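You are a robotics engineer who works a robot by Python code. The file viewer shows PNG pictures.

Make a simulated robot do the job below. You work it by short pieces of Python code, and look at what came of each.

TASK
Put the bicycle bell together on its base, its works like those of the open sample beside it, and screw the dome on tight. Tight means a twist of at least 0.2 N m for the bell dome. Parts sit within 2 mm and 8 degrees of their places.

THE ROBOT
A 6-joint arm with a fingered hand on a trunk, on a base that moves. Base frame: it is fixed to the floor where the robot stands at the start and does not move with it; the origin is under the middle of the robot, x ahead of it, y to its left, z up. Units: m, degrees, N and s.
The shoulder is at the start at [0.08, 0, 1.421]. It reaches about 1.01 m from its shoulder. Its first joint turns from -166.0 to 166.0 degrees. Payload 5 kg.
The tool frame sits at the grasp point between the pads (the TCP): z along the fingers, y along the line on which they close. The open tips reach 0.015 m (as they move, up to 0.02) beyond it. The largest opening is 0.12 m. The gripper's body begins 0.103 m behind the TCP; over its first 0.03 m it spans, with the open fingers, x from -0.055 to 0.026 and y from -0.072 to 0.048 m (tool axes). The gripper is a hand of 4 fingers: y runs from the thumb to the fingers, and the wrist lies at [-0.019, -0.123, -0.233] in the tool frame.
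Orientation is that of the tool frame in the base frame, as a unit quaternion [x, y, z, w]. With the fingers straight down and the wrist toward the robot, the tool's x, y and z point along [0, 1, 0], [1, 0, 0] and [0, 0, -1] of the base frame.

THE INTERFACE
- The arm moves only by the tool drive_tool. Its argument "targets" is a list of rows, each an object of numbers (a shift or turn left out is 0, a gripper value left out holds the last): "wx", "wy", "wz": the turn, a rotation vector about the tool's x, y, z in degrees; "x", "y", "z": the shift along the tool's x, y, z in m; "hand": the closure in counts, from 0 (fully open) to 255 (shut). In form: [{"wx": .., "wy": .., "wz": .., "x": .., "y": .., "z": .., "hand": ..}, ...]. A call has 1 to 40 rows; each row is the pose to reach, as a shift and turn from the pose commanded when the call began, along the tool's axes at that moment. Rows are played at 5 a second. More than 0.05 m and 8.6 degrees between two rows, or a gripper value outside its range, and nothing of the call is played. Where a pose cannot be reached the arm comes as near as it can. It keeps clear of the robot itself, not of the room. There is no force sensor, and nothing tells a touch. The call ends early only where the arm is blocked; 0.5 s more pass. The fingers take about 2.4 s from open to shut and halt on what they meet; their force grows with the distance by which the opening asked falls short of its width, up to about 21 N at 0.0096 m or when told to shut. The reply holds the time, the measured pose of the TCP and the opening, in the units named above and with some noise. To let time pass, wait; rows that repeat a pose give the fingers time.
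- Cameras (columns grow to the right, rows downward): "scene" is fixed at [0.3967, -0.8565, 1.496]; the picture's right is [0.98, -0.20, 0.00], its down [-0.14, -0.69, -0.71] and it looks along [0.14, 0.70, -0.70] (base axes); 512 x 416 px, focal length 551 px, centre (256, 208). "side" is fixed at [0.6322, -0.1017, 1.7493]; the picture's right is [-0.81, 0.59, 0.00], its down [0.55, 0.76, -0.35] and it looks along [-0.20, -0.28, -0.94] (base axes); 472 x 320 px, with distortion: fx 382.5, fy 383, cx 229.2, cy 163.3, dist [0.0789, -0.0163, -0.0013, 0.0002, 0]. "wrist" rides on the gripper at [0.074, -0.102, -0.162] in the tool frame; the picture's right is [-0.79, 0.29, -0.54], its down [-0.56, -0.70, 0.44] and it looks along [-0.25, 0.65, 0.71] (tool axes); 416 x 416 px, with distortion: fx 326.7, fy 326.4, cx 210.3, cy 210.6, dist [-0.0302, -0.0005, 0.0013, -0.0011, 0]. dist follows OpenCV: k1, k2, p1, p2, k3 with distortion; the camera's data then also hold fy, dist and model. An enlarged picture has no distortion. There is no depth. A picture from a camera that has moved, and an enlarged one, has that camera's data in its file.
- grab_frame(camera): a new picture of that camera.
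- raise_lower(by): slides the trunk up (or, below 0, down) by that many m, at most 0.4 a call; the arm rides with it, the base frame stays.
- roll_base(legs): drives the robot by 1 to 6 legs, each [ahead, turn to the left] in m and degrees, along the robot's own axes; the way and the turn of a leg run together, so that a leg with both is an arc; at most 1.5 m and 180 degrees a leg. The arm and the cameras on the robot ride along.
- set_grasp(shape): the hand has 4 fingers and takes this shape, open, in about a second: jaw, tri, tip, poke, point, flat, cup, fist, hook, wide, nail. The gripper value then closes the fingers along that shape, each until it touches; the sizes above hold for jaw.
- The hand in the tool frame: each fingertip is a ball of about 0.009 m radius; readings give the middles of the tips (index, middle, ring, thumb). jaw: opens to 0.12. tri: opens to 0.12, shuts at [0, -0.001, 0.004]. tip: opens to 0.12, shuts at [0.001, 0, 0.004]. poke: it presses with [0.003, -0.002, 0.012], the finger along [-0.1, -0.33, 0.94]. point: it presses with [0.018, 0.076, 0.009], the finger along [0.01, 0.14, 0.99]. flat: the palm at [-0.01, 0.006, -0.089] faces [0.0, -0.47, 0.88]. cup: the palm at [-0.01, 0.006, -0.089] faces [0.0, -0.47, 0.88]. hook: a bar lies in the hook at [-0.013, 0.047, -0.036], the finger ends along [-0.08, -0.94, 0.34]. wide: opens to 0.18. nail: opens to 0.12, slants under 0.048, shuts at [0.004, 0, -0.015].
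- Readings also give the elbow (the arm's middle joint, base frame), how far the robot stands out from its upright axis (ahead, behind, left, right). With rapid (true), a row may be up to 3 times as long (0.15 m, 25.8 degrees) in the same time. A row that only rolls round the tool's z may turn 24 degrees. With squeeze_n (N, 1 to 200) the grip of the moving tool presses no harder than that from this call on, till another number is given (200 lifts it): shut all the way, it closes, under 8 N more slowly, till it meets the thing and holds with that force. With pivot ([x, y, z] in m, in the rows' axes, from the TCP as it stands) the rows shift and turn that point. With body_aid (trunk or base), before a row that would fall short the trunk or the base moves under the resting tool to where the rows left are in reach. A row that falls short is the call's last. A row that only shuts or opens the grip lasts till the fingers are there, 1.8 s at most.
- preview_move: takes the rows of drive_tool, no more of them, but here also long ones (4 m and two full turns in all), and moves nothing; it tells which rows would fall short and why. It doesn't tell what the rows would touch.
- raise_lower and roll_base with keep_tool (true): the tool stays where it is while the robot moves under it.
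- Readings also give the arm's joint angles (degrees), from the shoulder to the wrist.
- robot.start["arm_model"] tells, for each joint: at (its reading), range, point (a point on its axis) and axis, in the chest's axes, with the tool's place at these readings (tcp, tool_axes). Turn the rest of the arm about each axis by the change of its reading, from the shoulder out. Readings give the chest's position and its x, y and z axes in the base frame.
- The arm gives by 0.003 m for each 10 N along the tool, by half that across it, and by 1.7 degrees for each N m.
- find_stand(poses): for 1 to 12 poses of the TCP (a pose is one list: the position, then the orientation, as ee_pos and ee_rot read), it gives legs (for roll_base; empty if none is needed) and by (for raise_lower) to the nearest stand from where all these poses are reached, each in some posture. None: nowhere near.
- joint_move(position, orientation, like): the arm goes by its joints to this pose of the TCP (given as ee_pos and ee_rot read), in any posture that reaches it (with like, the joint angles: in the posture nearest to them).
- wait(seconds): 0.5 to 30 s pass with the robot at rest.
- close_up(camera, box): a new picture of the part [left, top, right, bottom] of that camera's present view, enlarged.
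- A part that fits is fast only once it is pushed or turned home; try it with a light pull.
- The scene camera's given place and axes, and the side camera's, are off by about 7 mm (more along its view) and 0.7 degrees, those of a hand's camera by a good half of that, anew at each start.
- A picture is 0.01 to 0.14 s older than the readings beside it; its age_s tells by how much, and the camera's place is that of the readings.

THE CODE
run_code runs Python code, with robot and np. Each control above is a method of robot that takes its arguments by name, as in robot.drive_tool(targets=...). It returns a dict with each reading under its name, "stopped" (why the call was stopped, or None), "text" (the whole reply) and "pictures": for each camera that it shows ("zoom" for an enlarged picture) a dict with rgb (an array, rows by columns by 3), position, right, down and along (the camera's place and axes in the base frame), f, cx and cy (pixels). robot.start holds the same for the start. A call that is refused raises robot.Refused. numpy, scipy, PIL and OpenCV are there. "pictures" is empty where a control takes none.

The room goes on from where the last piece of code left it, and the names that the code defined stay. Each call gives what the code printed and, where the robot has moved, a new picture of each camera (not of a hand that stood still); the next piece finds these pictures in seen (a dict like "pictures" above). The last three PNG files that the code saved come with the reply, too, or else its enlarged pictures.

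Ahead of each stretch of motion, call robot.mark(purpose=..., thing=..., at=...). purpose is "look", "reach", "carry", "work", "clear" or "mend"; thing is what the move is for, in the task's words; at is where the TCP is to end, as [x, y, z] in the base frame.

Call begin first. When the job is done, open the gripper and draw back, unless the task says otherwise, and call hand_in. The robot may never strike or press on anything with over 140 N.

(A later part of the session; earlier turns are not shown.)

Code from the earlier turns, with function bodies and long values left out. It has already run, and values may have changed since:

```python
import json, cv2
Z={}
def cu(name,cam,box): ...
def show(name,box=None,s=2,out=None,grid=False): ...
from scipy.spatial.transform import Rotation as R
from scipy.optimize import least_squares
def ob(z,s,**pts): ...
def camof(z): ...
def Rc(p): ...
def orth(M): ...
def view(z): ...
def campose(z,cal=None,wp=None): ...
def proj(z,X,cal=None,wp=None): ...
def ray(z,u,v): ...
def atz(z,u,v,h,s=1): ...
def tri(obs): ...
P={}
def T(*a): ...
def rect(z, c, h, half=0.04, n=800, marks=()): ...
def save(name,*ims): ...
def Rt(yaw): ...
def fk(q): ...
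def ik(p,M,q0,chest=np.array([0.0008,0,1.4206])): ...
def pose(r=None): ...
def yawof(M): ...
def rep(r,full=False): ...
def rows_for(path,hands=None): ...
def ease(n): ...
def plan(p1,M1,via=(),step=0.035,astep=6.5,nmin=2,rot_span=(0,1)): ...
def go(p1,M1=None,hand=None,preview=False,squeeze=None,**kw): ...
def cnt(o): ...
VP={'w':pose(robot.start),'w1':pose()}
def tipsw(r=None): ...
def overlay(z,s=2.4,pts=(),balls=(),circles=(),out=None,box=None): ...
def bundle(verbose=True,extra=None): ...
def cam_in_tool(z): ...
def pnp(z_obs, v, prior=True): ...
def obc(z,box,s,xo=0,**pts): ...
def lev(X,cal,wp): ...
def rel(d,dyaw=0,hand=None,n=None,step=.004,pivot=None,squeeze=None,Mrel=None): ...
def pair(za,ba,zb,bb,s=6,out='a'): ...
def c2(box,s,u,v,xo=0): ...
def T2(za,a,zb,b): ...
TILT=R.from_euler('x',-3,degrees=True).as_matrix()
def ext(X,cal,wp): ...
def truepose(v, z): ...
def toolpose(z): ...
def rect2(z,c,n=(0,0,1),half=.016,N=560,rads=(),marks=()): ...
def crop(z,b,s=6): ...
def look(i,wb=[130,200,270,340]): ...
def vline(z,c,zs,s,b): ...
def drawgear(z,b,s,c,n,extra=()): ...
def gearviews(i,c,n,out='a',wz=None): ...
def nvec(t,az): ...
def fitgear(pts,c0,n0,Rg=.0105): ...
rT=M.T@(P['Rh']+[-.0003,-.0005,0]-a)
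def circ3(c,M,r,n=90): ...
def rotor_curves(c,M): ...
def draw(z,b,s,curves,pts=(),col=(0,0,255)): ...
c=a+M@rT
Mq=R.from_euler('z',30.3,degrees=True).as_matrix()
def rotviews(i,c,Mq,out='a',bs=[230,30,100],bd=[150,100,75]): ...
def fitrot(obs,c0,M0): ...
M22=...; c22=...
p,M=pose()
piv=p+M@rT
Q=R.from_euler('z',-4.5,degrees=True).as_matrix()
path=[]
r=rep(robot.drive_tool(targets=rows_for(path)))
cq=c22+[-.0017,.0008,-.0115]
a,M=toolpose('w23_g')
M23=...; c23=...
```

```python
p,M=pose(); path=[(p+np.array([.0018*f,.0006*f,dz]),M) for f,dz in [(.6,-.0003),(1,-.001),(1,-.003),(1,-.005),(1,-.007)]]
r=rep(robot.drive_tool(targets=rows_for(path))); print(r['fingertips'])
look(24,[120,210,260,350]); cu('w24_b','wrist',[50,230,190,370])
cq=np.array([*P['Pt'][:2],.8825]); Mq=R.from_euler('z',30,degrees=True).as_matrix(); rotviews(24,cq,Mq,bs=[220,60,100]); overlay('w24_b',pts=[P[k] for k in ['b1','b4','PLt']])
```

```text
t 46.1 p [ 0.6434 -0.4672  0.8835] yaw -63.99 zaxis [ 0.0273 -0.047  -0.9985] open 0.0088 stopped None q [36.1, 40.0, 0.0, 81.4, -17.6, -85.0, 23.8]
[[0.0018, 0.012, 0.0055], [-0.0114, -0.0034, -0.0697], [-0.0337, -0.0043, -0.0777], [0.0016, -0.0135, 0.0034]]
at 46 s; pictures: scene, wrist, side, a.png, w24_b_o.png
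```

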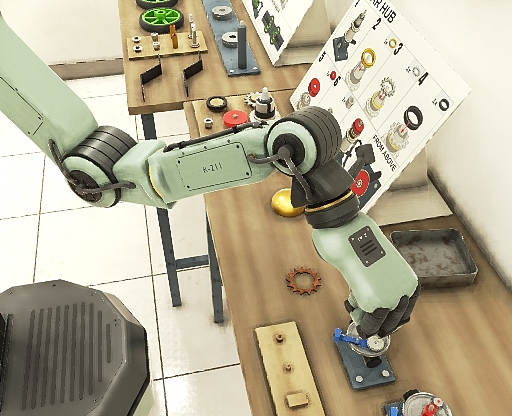

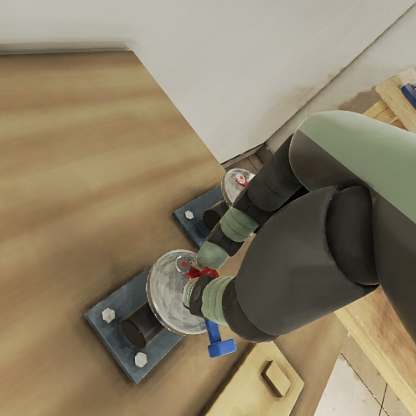

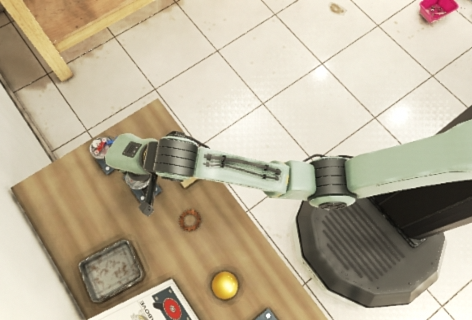

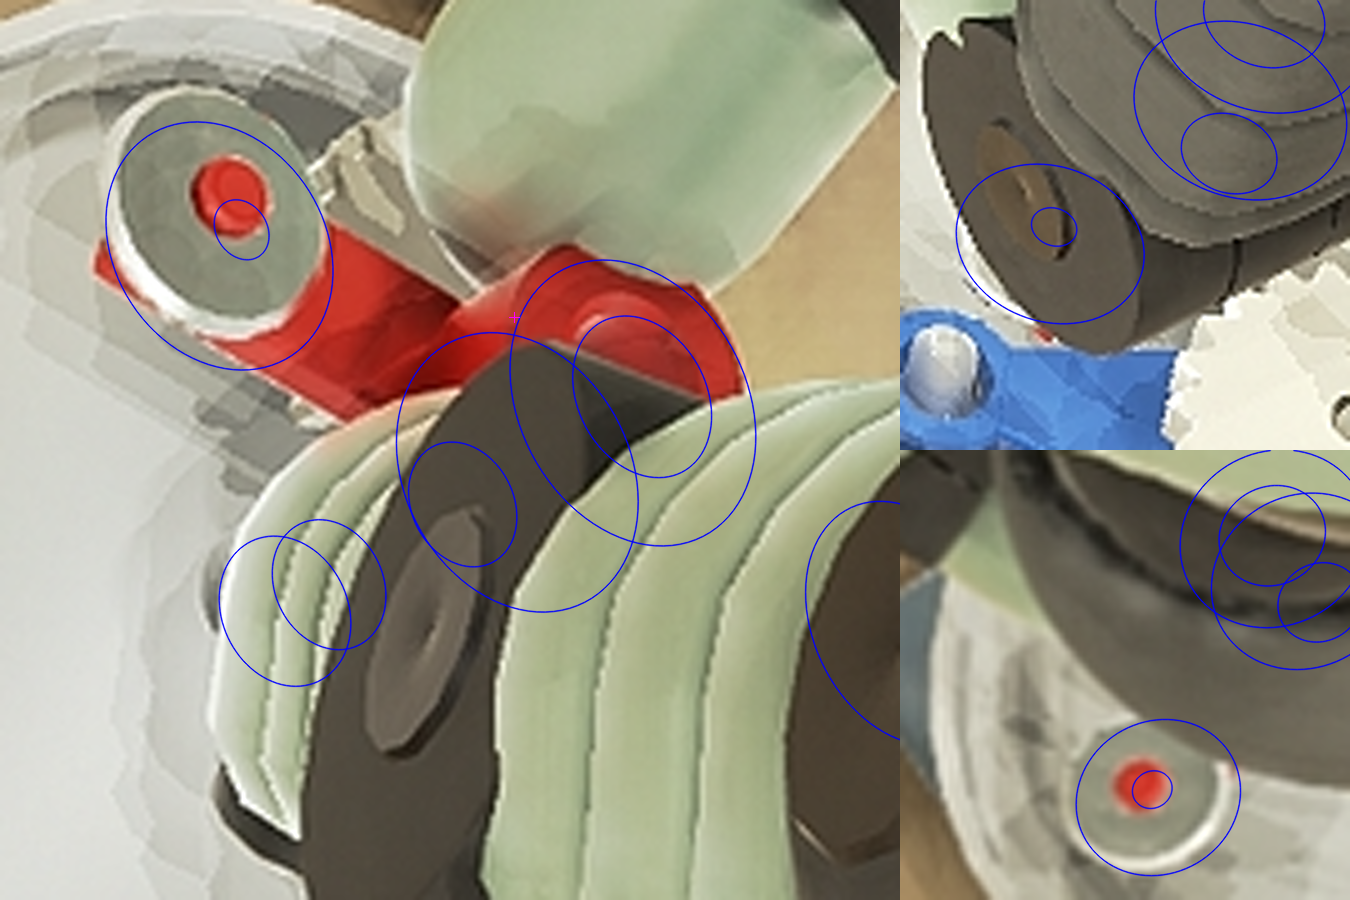

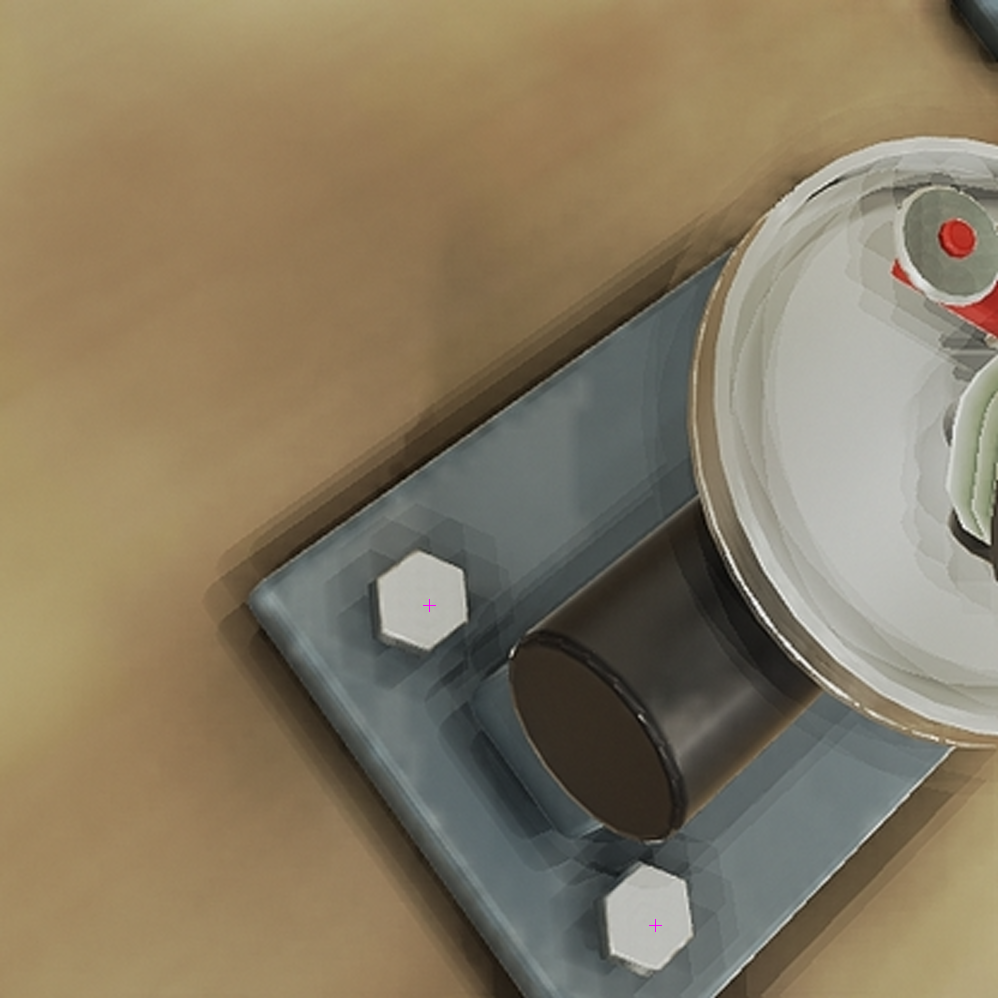

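```python
p,M=pose()
r=rel([0,0,-.008],dyaw=1.5,pivot=p+M@rT,step=.002)
look(25,[120,210,260,350])
robot.mark(purpose='clear',thing='bell rotor',at=[float(x) for x in pose()[0]])
show('w25_g',s=2.4)
```

```text
t 47.3 p [ 0.6432 -0.4682  0.8757] yaw -63.05 zaxis [ 0.0267 -0.0429 -0.9987] open 0.0088 stopped None q [36.3, 39.4, 0.0, 81.1, -16.8, -83.7, 23.1]
at 47 s; pictures: scene, wrist, side, w25_g_v.png
```

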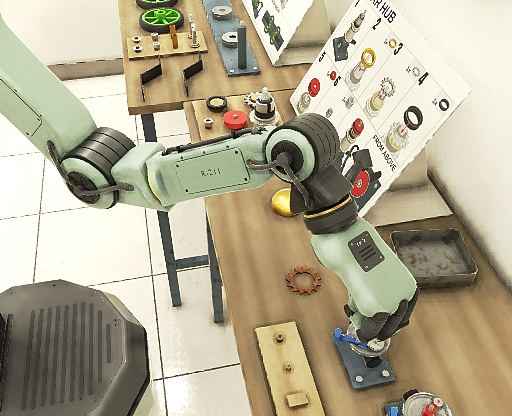

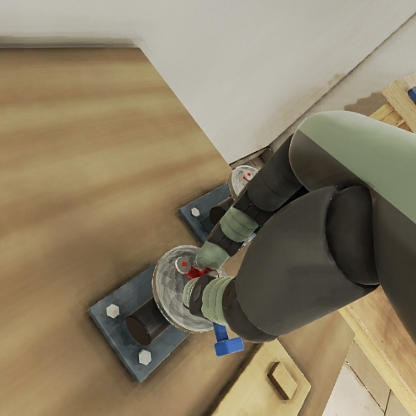

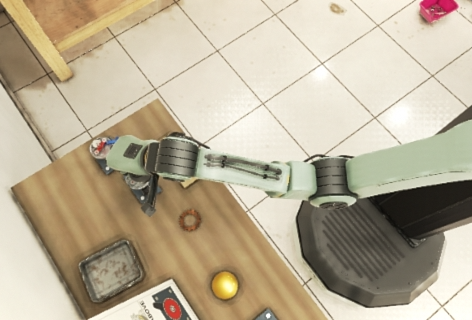

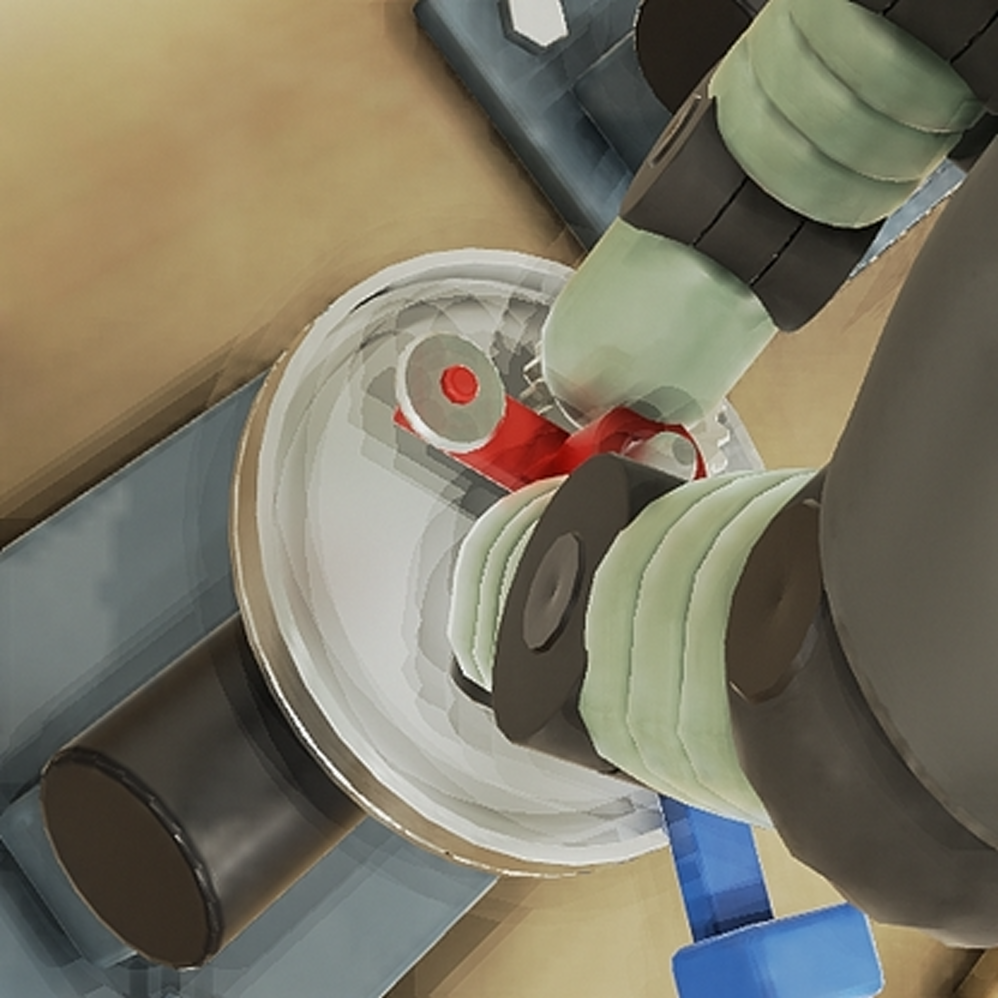

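```python
p,M=pose()
r=rep(robot.drive_tool(targets=rows_for([(p+[0,0,dz],M) for dz in (0,.0005,.002,.005)],[cnt(.014),cnt(.022),cnt(.03),cnt(.034)]))); print(r['fingertips'])
look(26,[120,210,260,350]); cu('w26_b','wrist',[50,230,190,370])
cq=np.array([*P['Pt'][:2],.8714]); Mq=R.from_euler('z',30.5,degrees=True).as_matrix()
overlay('w26_b',pts=[P[k] for k in ['b1','b4']]); show('w26_g',s=2.4); show('sd_26',s=2.4)
```

```text
t 49.4 p [ 0.6429 -0.4664  0.8782] yaw -63.16 zaxis [ 0.0281 -0.0488 -0.9984] open 0.0315 stopped None q [36.3, 39.5, 0.0, 81.7, -16.8, -84.4, 22.9]
[[0.0012, 0.0257, 0.0048], [-0.0106, -0.0041, -0.0554], [-0.0332, -0.008, -0.0651], [-0.0004, -0.0259, 0.0032]]
at 49 s; pictures: scene, wrist, side, w26_b_o.png, w26_g_v.png, sd_26_v.png
```

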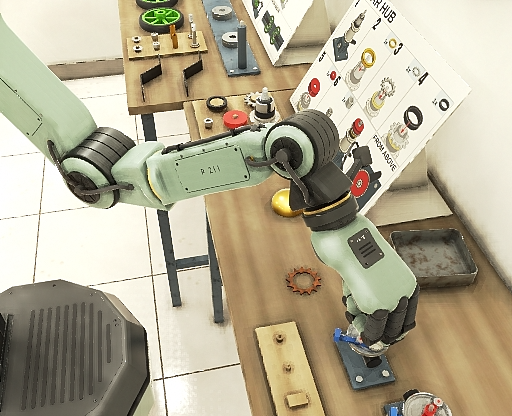

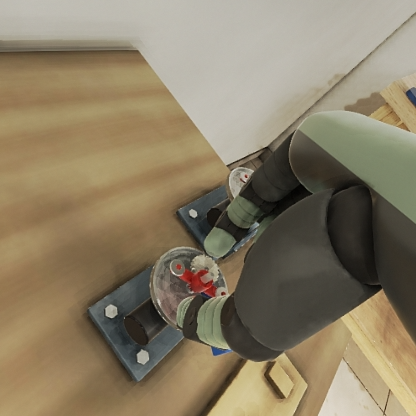

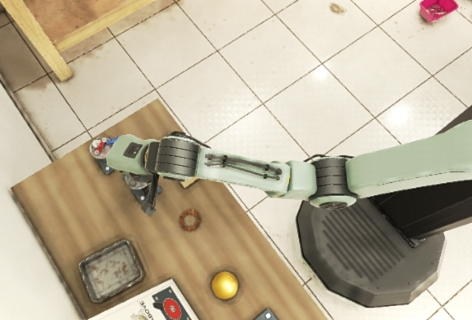

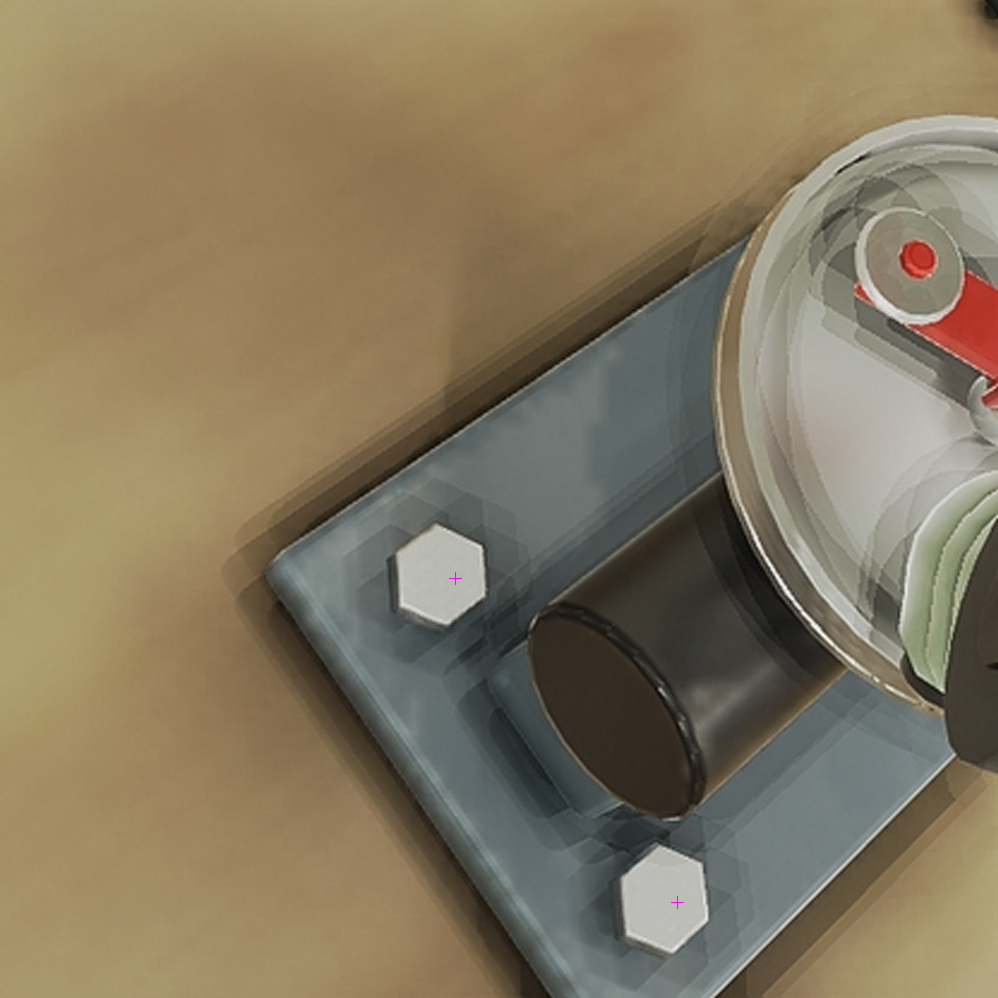

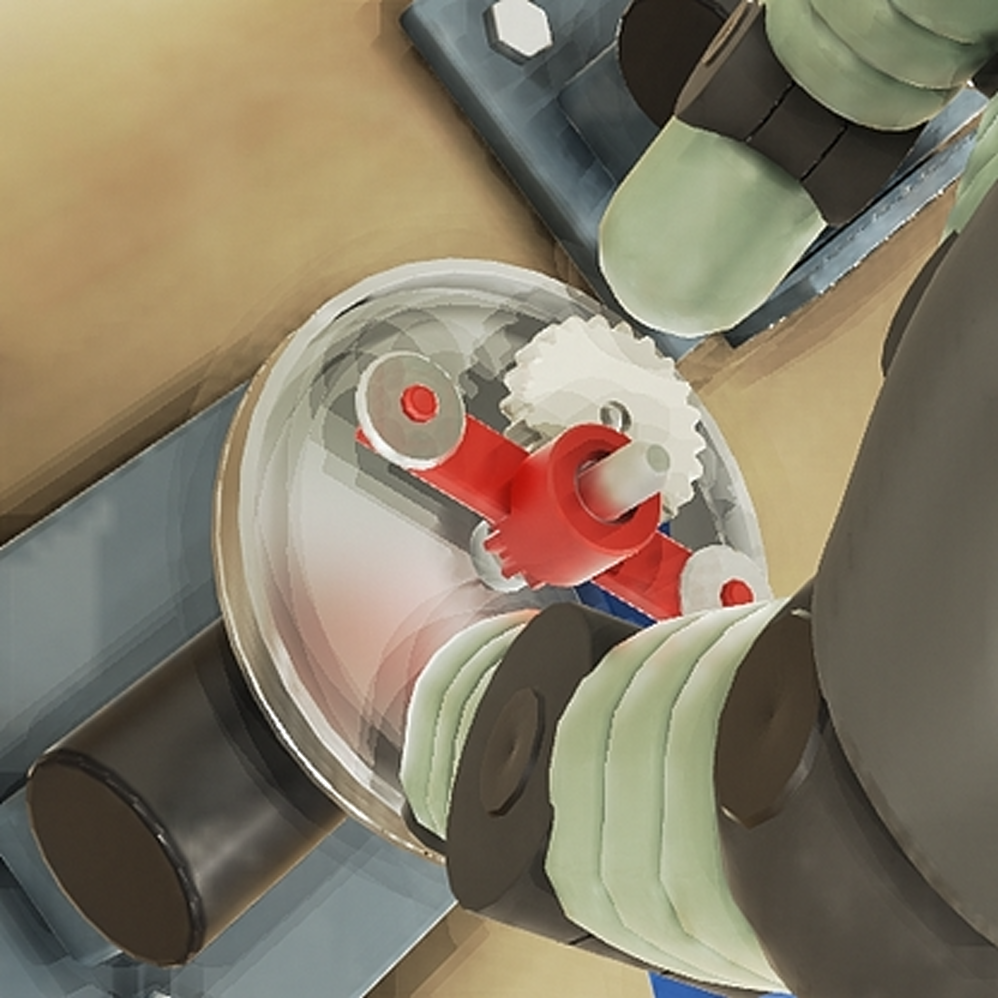

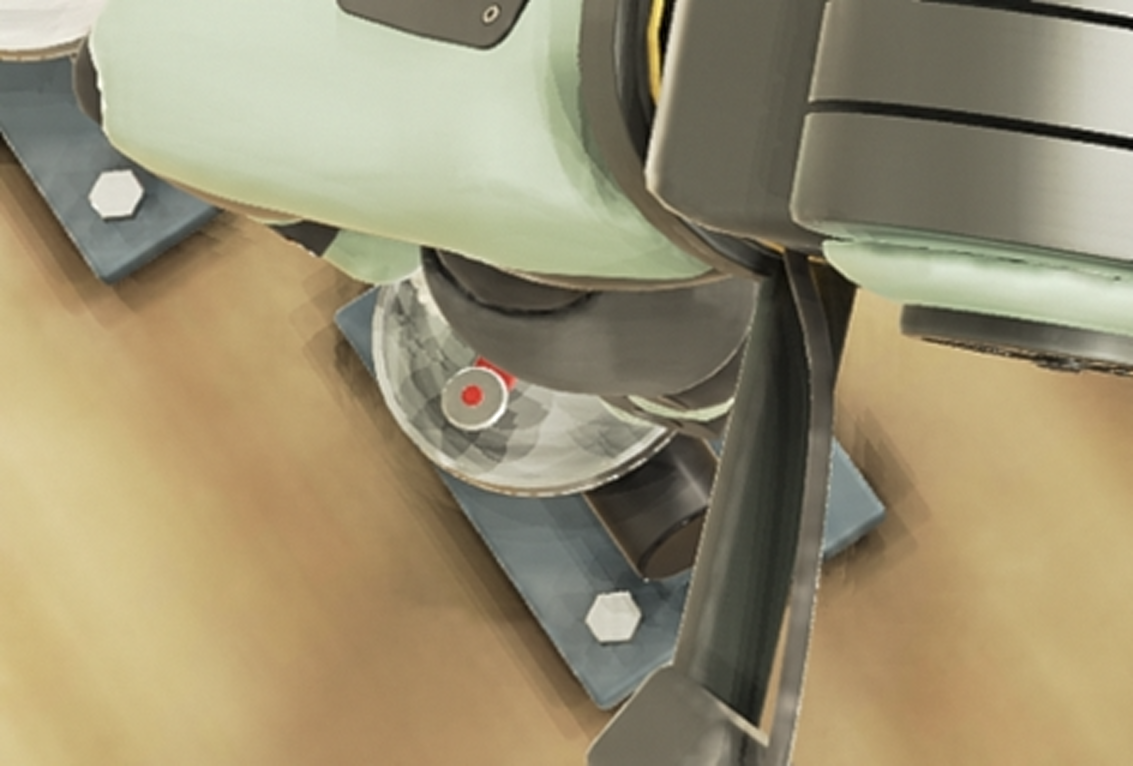

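```python
pnp([('w26_b',P['b4'],np.array([441,574])/2.4),('w26_b',P['b1'],np.array([665,898])/2.4),('w26_g',P['Pt'],np.array([657,459])/2.4),('w26_g',P['s4'],np.array([521,27])/2.4)],'w26')
c26,M26=fitrot([('w26_g',[.018,0,-.0036],np.array([422,401])/2.4,.6),('sd_26',[.018,0,-.0036],np.array([471,395])/2.4,.6),('w26_g',[-.018,0,-.0036],np.array([739,593])/2.4,.6)],cq,Mq)
d=P['sRB']-P['sRA']; print('sample',np.degrees(np.arctan2(d[1],d[0])),P['sRB'][2]+.0036)
cu('sd_dome','side',[186,259,264,312]); 
show('sd_dome',s=2.4)
save('a',draw('w26_g',[140,110,200],4.5,rotor_curves(c26,M26)))
```

```text
w26 [-0.86 -0.27  0.01] [-0.11  0.08  0.07] [ 1.1 -0.1 -0.1  0.5 -0.4  0.3 -0.4 -0.8]
c [ 0.6431 -0.4679  0.8716] n [-0.0061 -0.0002  1.    ] yaw 28.46813955036433 foot-post [ 0.0004 -0.0002 -0.0219] [-0.1 -0.1  0.4 -0.2 -0.  -0.   0.3 -0.2  0.2  0.  -0.1 -0.7]
sample 30.651220332218845 0.8713645566740456
at 49 s; pictures: sd_dome_v.png, a.png
```

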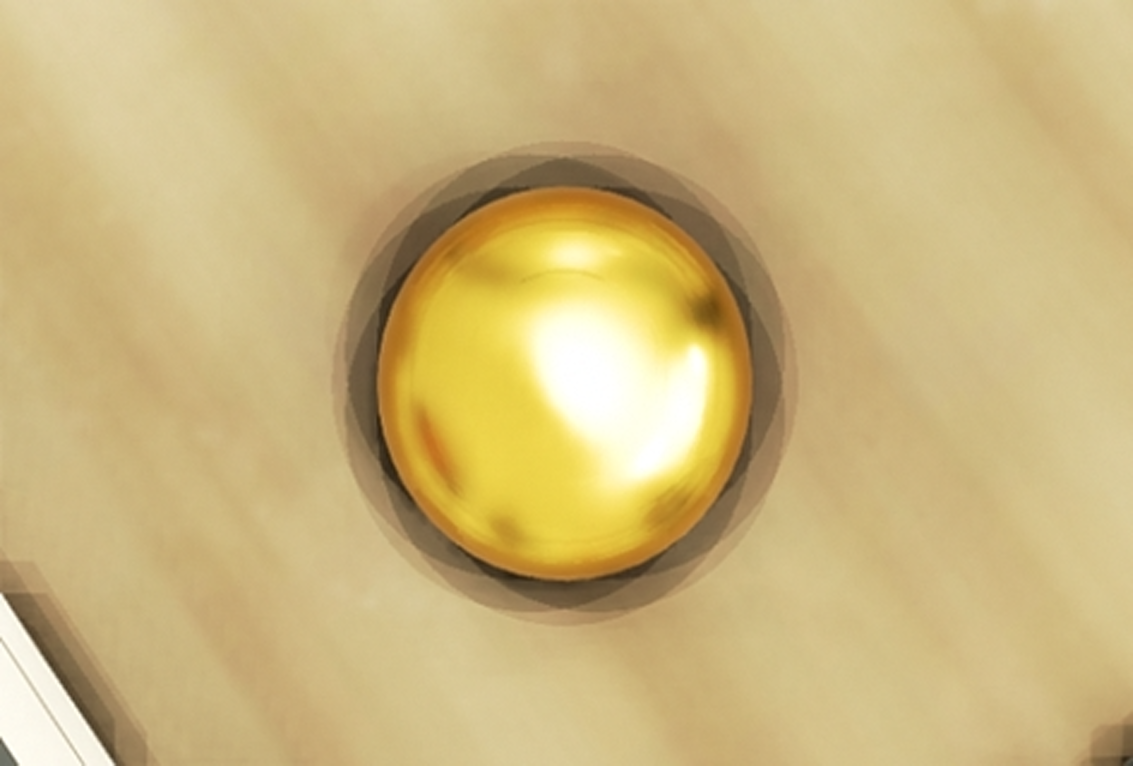

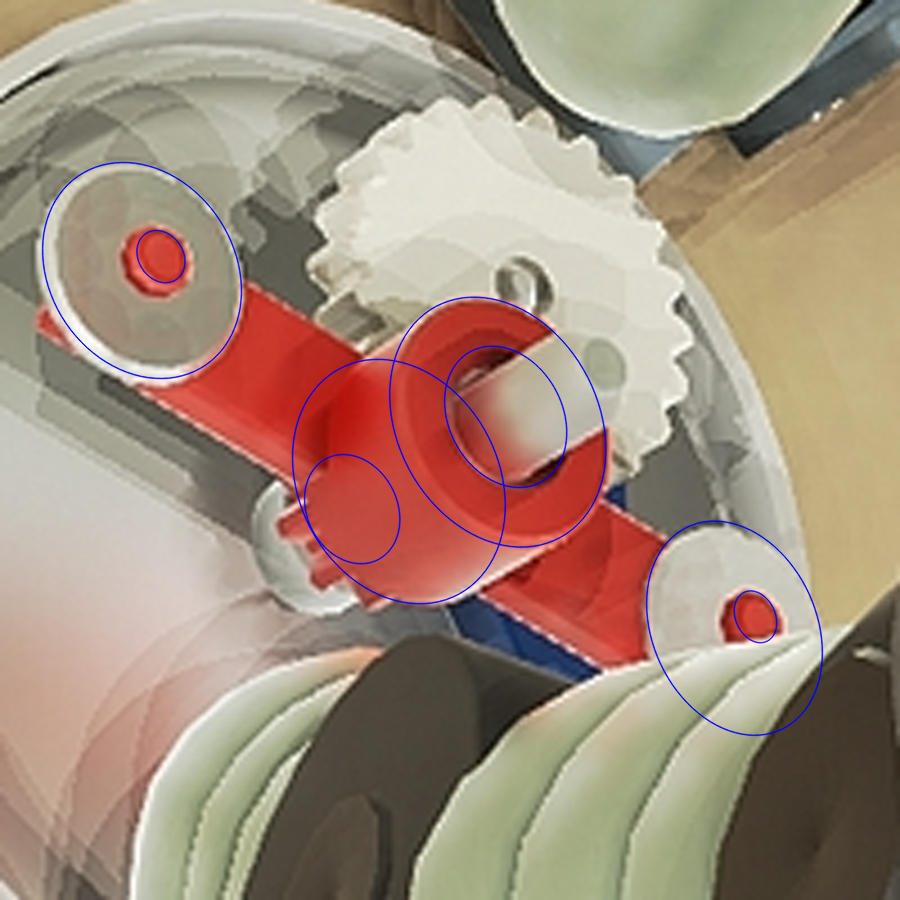

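```python
def dome_mask(z):
    im=Z[z]['rgb'].astype(float); hsv=cv2.cvtColor(Z[z]['rgb'],cv2.COLOR_RGB2HSV)
    m=((hsv[...,1]>150)&(hsv[...,2]>50)).astype(np.uint8); n,l,st,ce=cv2.connectedComponentsWithStats(m); k=1+np.argmax(st[1:,4])
    return cv2.convexHull(np.argwhere(l==k)[:,::-1].astype(np.int32))[:,0]+.5
hs=dome_mask('sd_dome'); X=np.array([atz('sd_dome',u,v,.805) for u,v in hs])
def fitc(X):
    A=np.c_[2*X[:,:2],np.ones(len(X))]; s=np.linalg.lstsq(A,(X[:,:2]**2).sum(1),rcond=None)[0]; return s[:2],np.sqrt(s[2]+s[0]**2+s[1]**2)
cD,rD=fitc(X); print(cD,rD)
def onz(z,u,v,s,c,rad):
    # height at which the ray is rad beyond (+) or before (-) the axis c
    o,d=ray(z,u/s,v/s); dh=d[:2]/np.linalg.norm(d[:2]); t=((c-o[:2])@dh+rad)/np.linalg.norm(d[:2]); return o+t*d
print('bottom',onz('sc_dome',525,593,2,cD,-rD),'crease',onz('sc_dome',522,540,2,cD,-rD),'sides',onz('sc_dome',323,430,2,cD,0),onz('sc_dome',722,430,2,cD,0))
for rad in (0.015,.02,.025): print('top tangent',rad,onz('sc_dome',522,249,2,cD,rad))
print('table',T(('w26_b',2.4,275,603),('sc_base6',2.4,1005,845)),P['b1'])
cvs=[circ3(np.array([*cD,h]),np.eye(3),rr) for h,rr in [(.7995,rD),(.812,rD),(.824,.015)]]
save('a',draw('sc_dome',[140,90,240],3.5,cvs),draw('sd_dome',[115,40,240],3.5,cvs))
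```

```text
[ 0.6156 -0.1416] 0.030740485220151825
bottom [ 0.6085 -0.1715  0.8015] crease [ 0.6076 -0.1712  0.8124] sides [ 0.5862 -0.1342  0.8045] [ 0.6439 -0.1512  0.8093]
top tangent 0.015 [ 0.6181 -0.1266  0.829 ]
top tangent 0.02 [ 0.6195 -0.1218  0.8246]
top tangent 0.025 [ 0.6209 -0.117   0.8201]
table (array([ 0.6896, -0.464 ,  0.7109]), [56.5, 60.9]) [ 0.6233 -0.434   0.8094]
at 49 s; pictures: a.png
```

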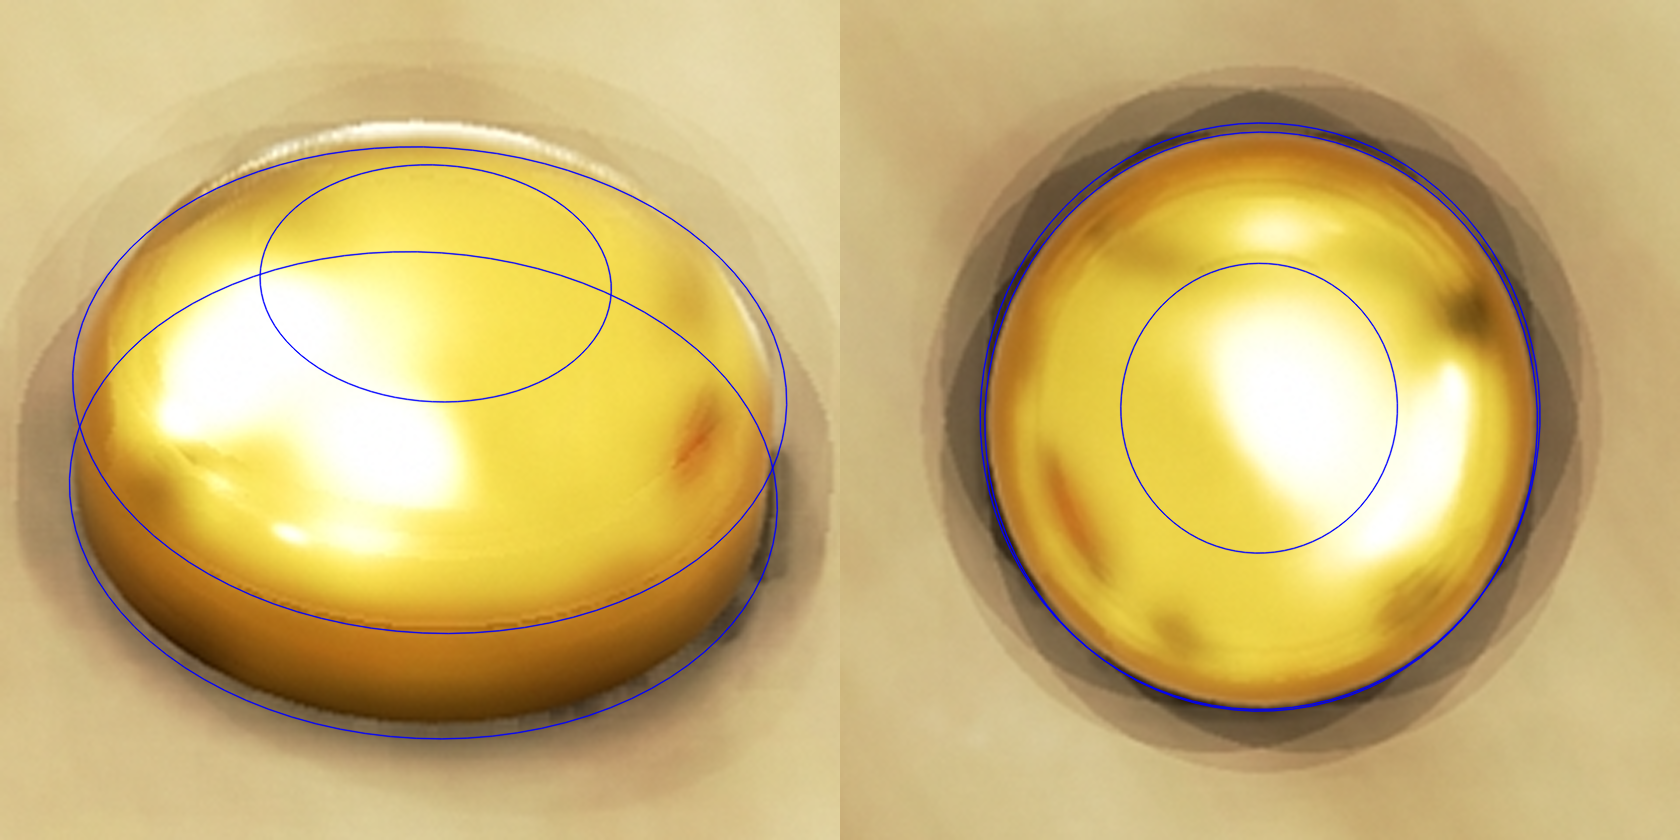

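```python
Z['sc_full']=robot.grab_frame(camera='scene')['pictures']['scene']
print('poster foot',atz('sc_full',352,229,.8),atz('sc_full',290,102,.8),'hub base',atz('sc_full',268,158,.805),'sprocket',atz('sc_full',304,280,.802))
o,d=ray('sc_full',264,90); b=atz('sc_full',265,155,.81); print('hub top',o+d*((b-o)[:2]@d[:2])/(d[:2]@d[:2]))
cD=np.array([.6154,-.1418])
p,M=pose()
robot.mark(purpose='reach',thing='bell dome',at=[.6154,-.1418,.815])
Md=Rt(-43)@TILT
r=go([cD[0]-.002,cD[1]-.002,.885],Md,via=[p+[0,0,.06],[.615,-.2,.93]],step=.03,rot_span=(.15,.9),hand=cnt(.06))
r=rep(robot.set_grasp(shape='tri')); print(r['fingertips'])
VP['w27']=pose()
cu('sc_27','scene',[320,312,405,395]); cu('sd_27','side',[100,155,178,208]); show('sc_27',s=2.4); show('sd_27',s=2.4)
```

```text
poster foot [ 0.7109 -0.2209  0.8   ] [0.7036 0.1929 0.8   ] hub base [ 0.6083 -0.0031  0.805 ] sprocket [ 0.5976 -0.3158  0.802 ]
hub top [0.5991 0.0022 0.9592]
t 52.4 p [ 0.6135 -0.1438  0.8863] yaw -42.71 zaxis [ 0.0357 -0.0367 -0.9987] open 0.0579 stopped None q [9.1, 19.8, 0.0, 119.2, -21.5, -103.3, 21.7]
t 53.3 p [ 0.613  -0.144   0.8862] yaw -42.56 zaxis [ 0.035  -0.0349 -0.9988] open 0.1138 stopped None q [9.2, 19.7, 0.0, 119.3, -21.3, -103.3, 21.7]
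[[0.0106, 0.0659, 0.0051], [-0.0111, 0.0603, 0.0042], [-0.0332, -0.008, -0.0651], [0.0006, -0.0688, 0.0032]]
at 53 s; pictures: scene, wrist, side, sc_27_v.png, sd_27_v.png
```

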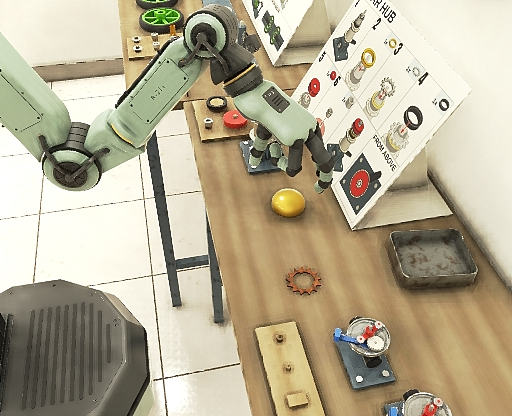

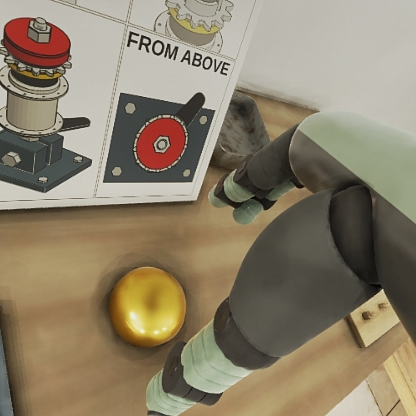

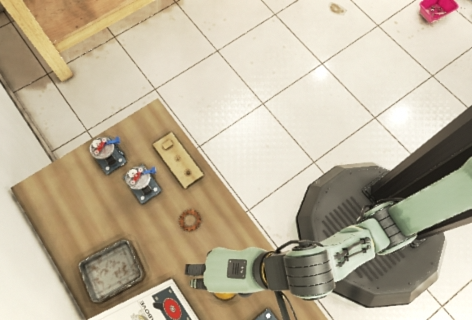

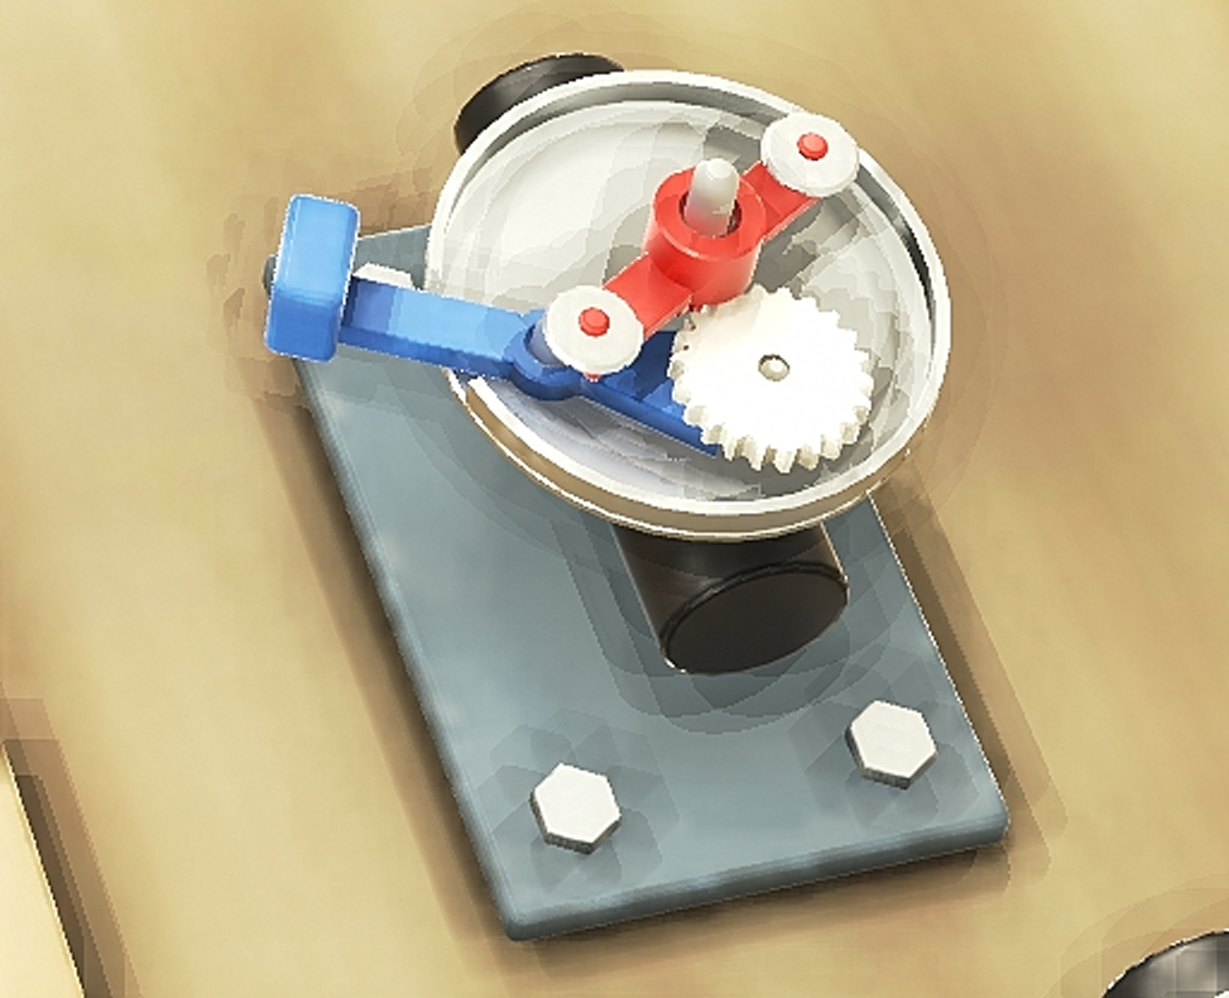

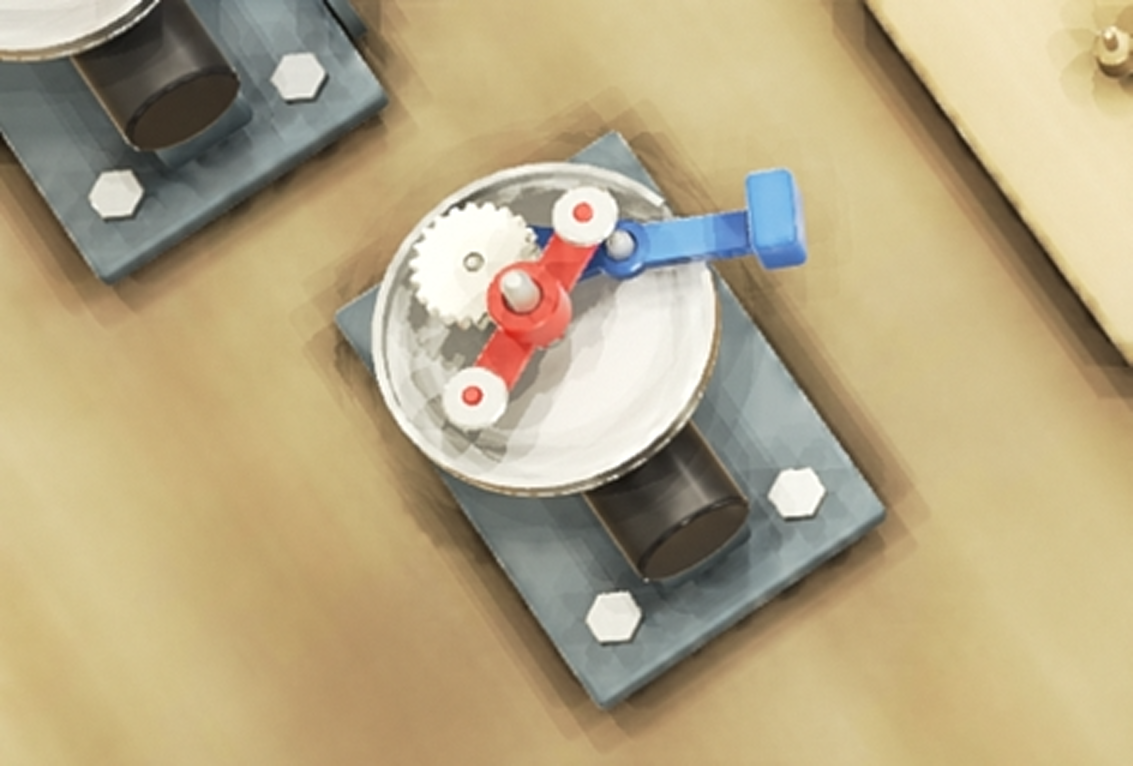

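```python
cu('w27_d','wrist',[85,245,215,375])
prof=[(0,.030),(.005,.030),(.010,.0292),(.015,.027),(.02,.0225),(.024,.016),(.0265,.008)]
def dome_curves(c,M=np.eye(3),pr=None): return [circ3(np.array(c)+M[:,2]*h,M,rr) for h,rr in (pr or prof)]
c0=np.array([*cD,.8005])
save('a',draw('w27_d',[40,40,320],3,dome_curves(c0)),draw('sc_dome',[100,50,320],3,dome_curves(c0)))
```

```text
at 53 s; pictures: a.png
```

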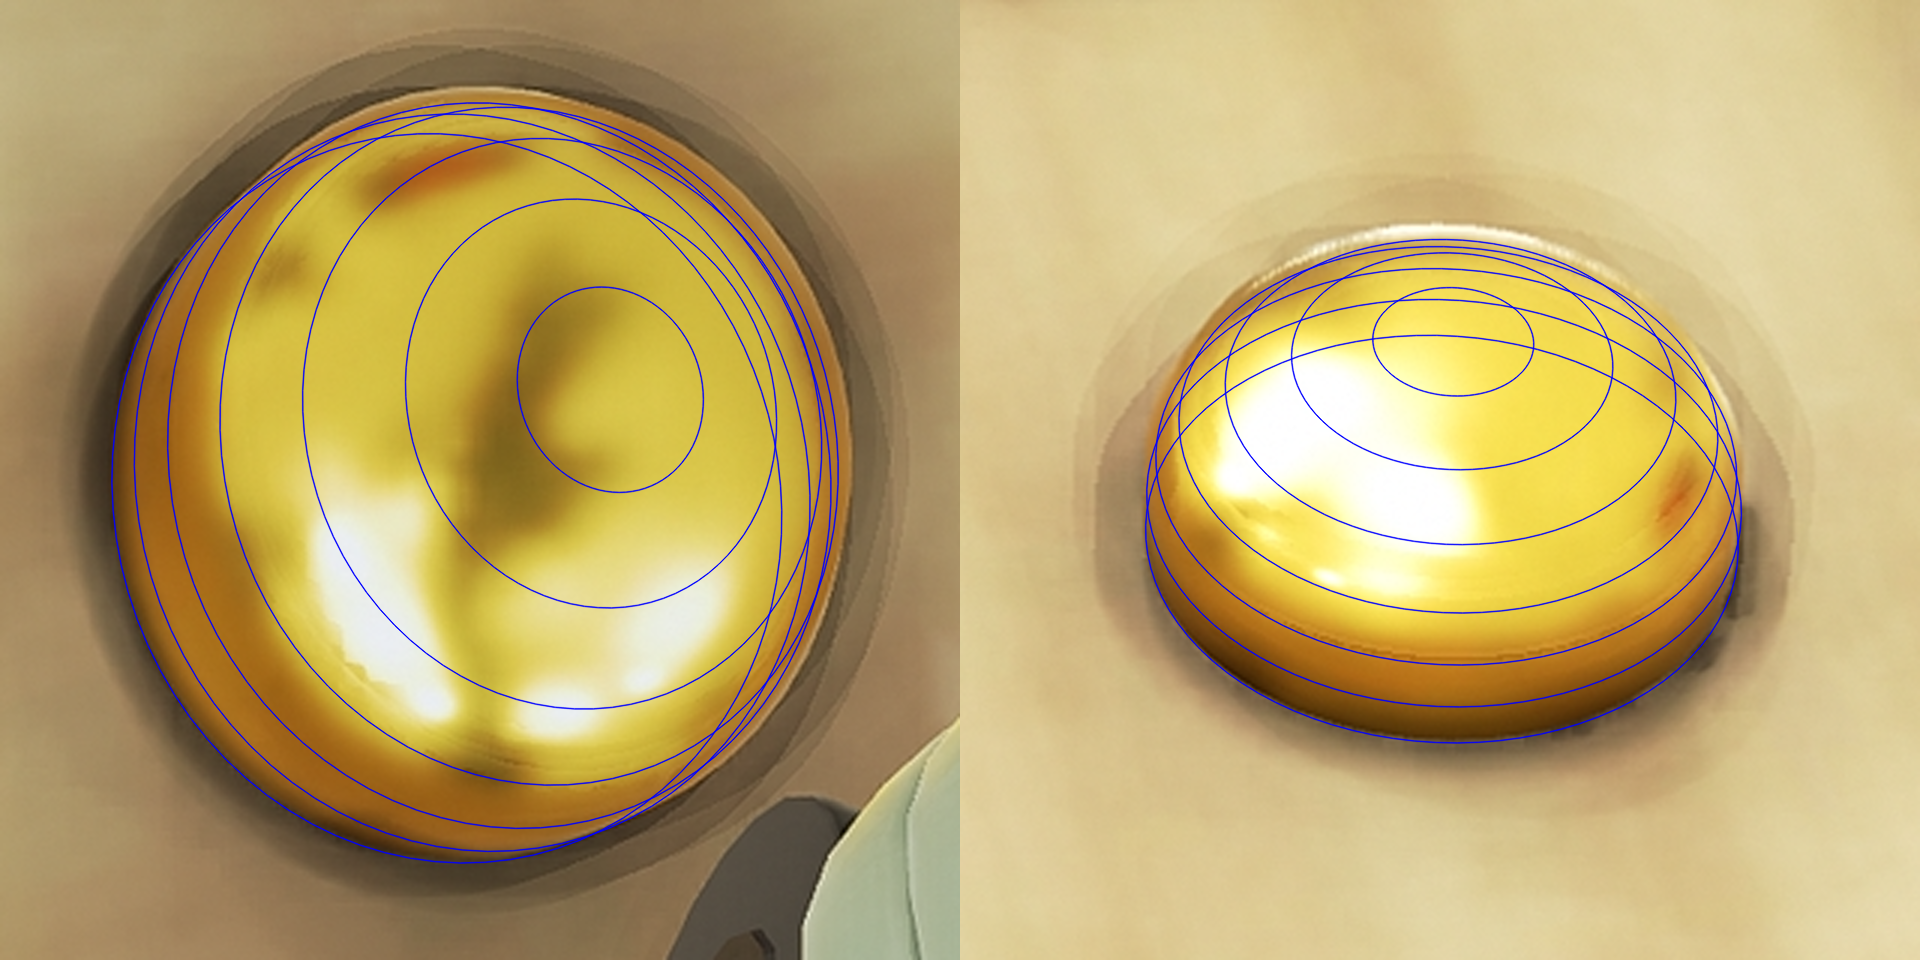

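```python
TILT2=R.from_euler('x',-1.5,degrees=True).as_matrix(); DM=np.array([-.001,.0005,.004])
Md=Rt(-14)@TILT2; tg=np.array([*cD,.8115])-Md@DM; p,M=pose()
r=go(tg+[0,0,.002],Md,hand=cnt(.076),step=.011,rot_span=(0,.7)); print(r['fingertips'],tipsw()[[0,1,3]])
VP['w28']=pose()
cu('w28_d','wrist',[130,200,280,350]); cu('sc_28','scene',[245,168,330,237]); cu('sd_28','side',[186,259,264,312])
prof=[(0,.030),(.005,.030),(.010,.030),(.015,.0287),(.02,.0245),(.024,.017)]
overlay('w28_d',balls=tipsw()[[0,1,3]],circles=[(c0+[0,0,h],rr) for h,rr in prof]); overlay('sc_28',2,balls=tipsw()[[0,1,3]],circles=[(c0+[0,0,h],rr) for h,rr in prof])
```

```text
t 55.3 p [ 0.6158 -0.1398  0.8337] yaw -14.06 zaxis [-0.0007 -0.0056 -1.    ] open 0.0748 stopped None q [17.3, 16.3, 0.0, 114.7, 1.7, -94.1, -2.8]
[[0.0108, 0.0465, 0.0059], [-0.0109, 0.0472, 0.0055], [-0.033, -0.0082, -0.0653], [-0.0011, -0.0492, 0.0029]] [[ 0.6635 -0.1407  0.8278]
 [ 0.6589 -0.1619  0.8283]
 [ 0.5678 -0.1289  0.8308]]
at 55 s; pictures: scene, wrist, side, w28_d_o.png, sc_28_o.png
```

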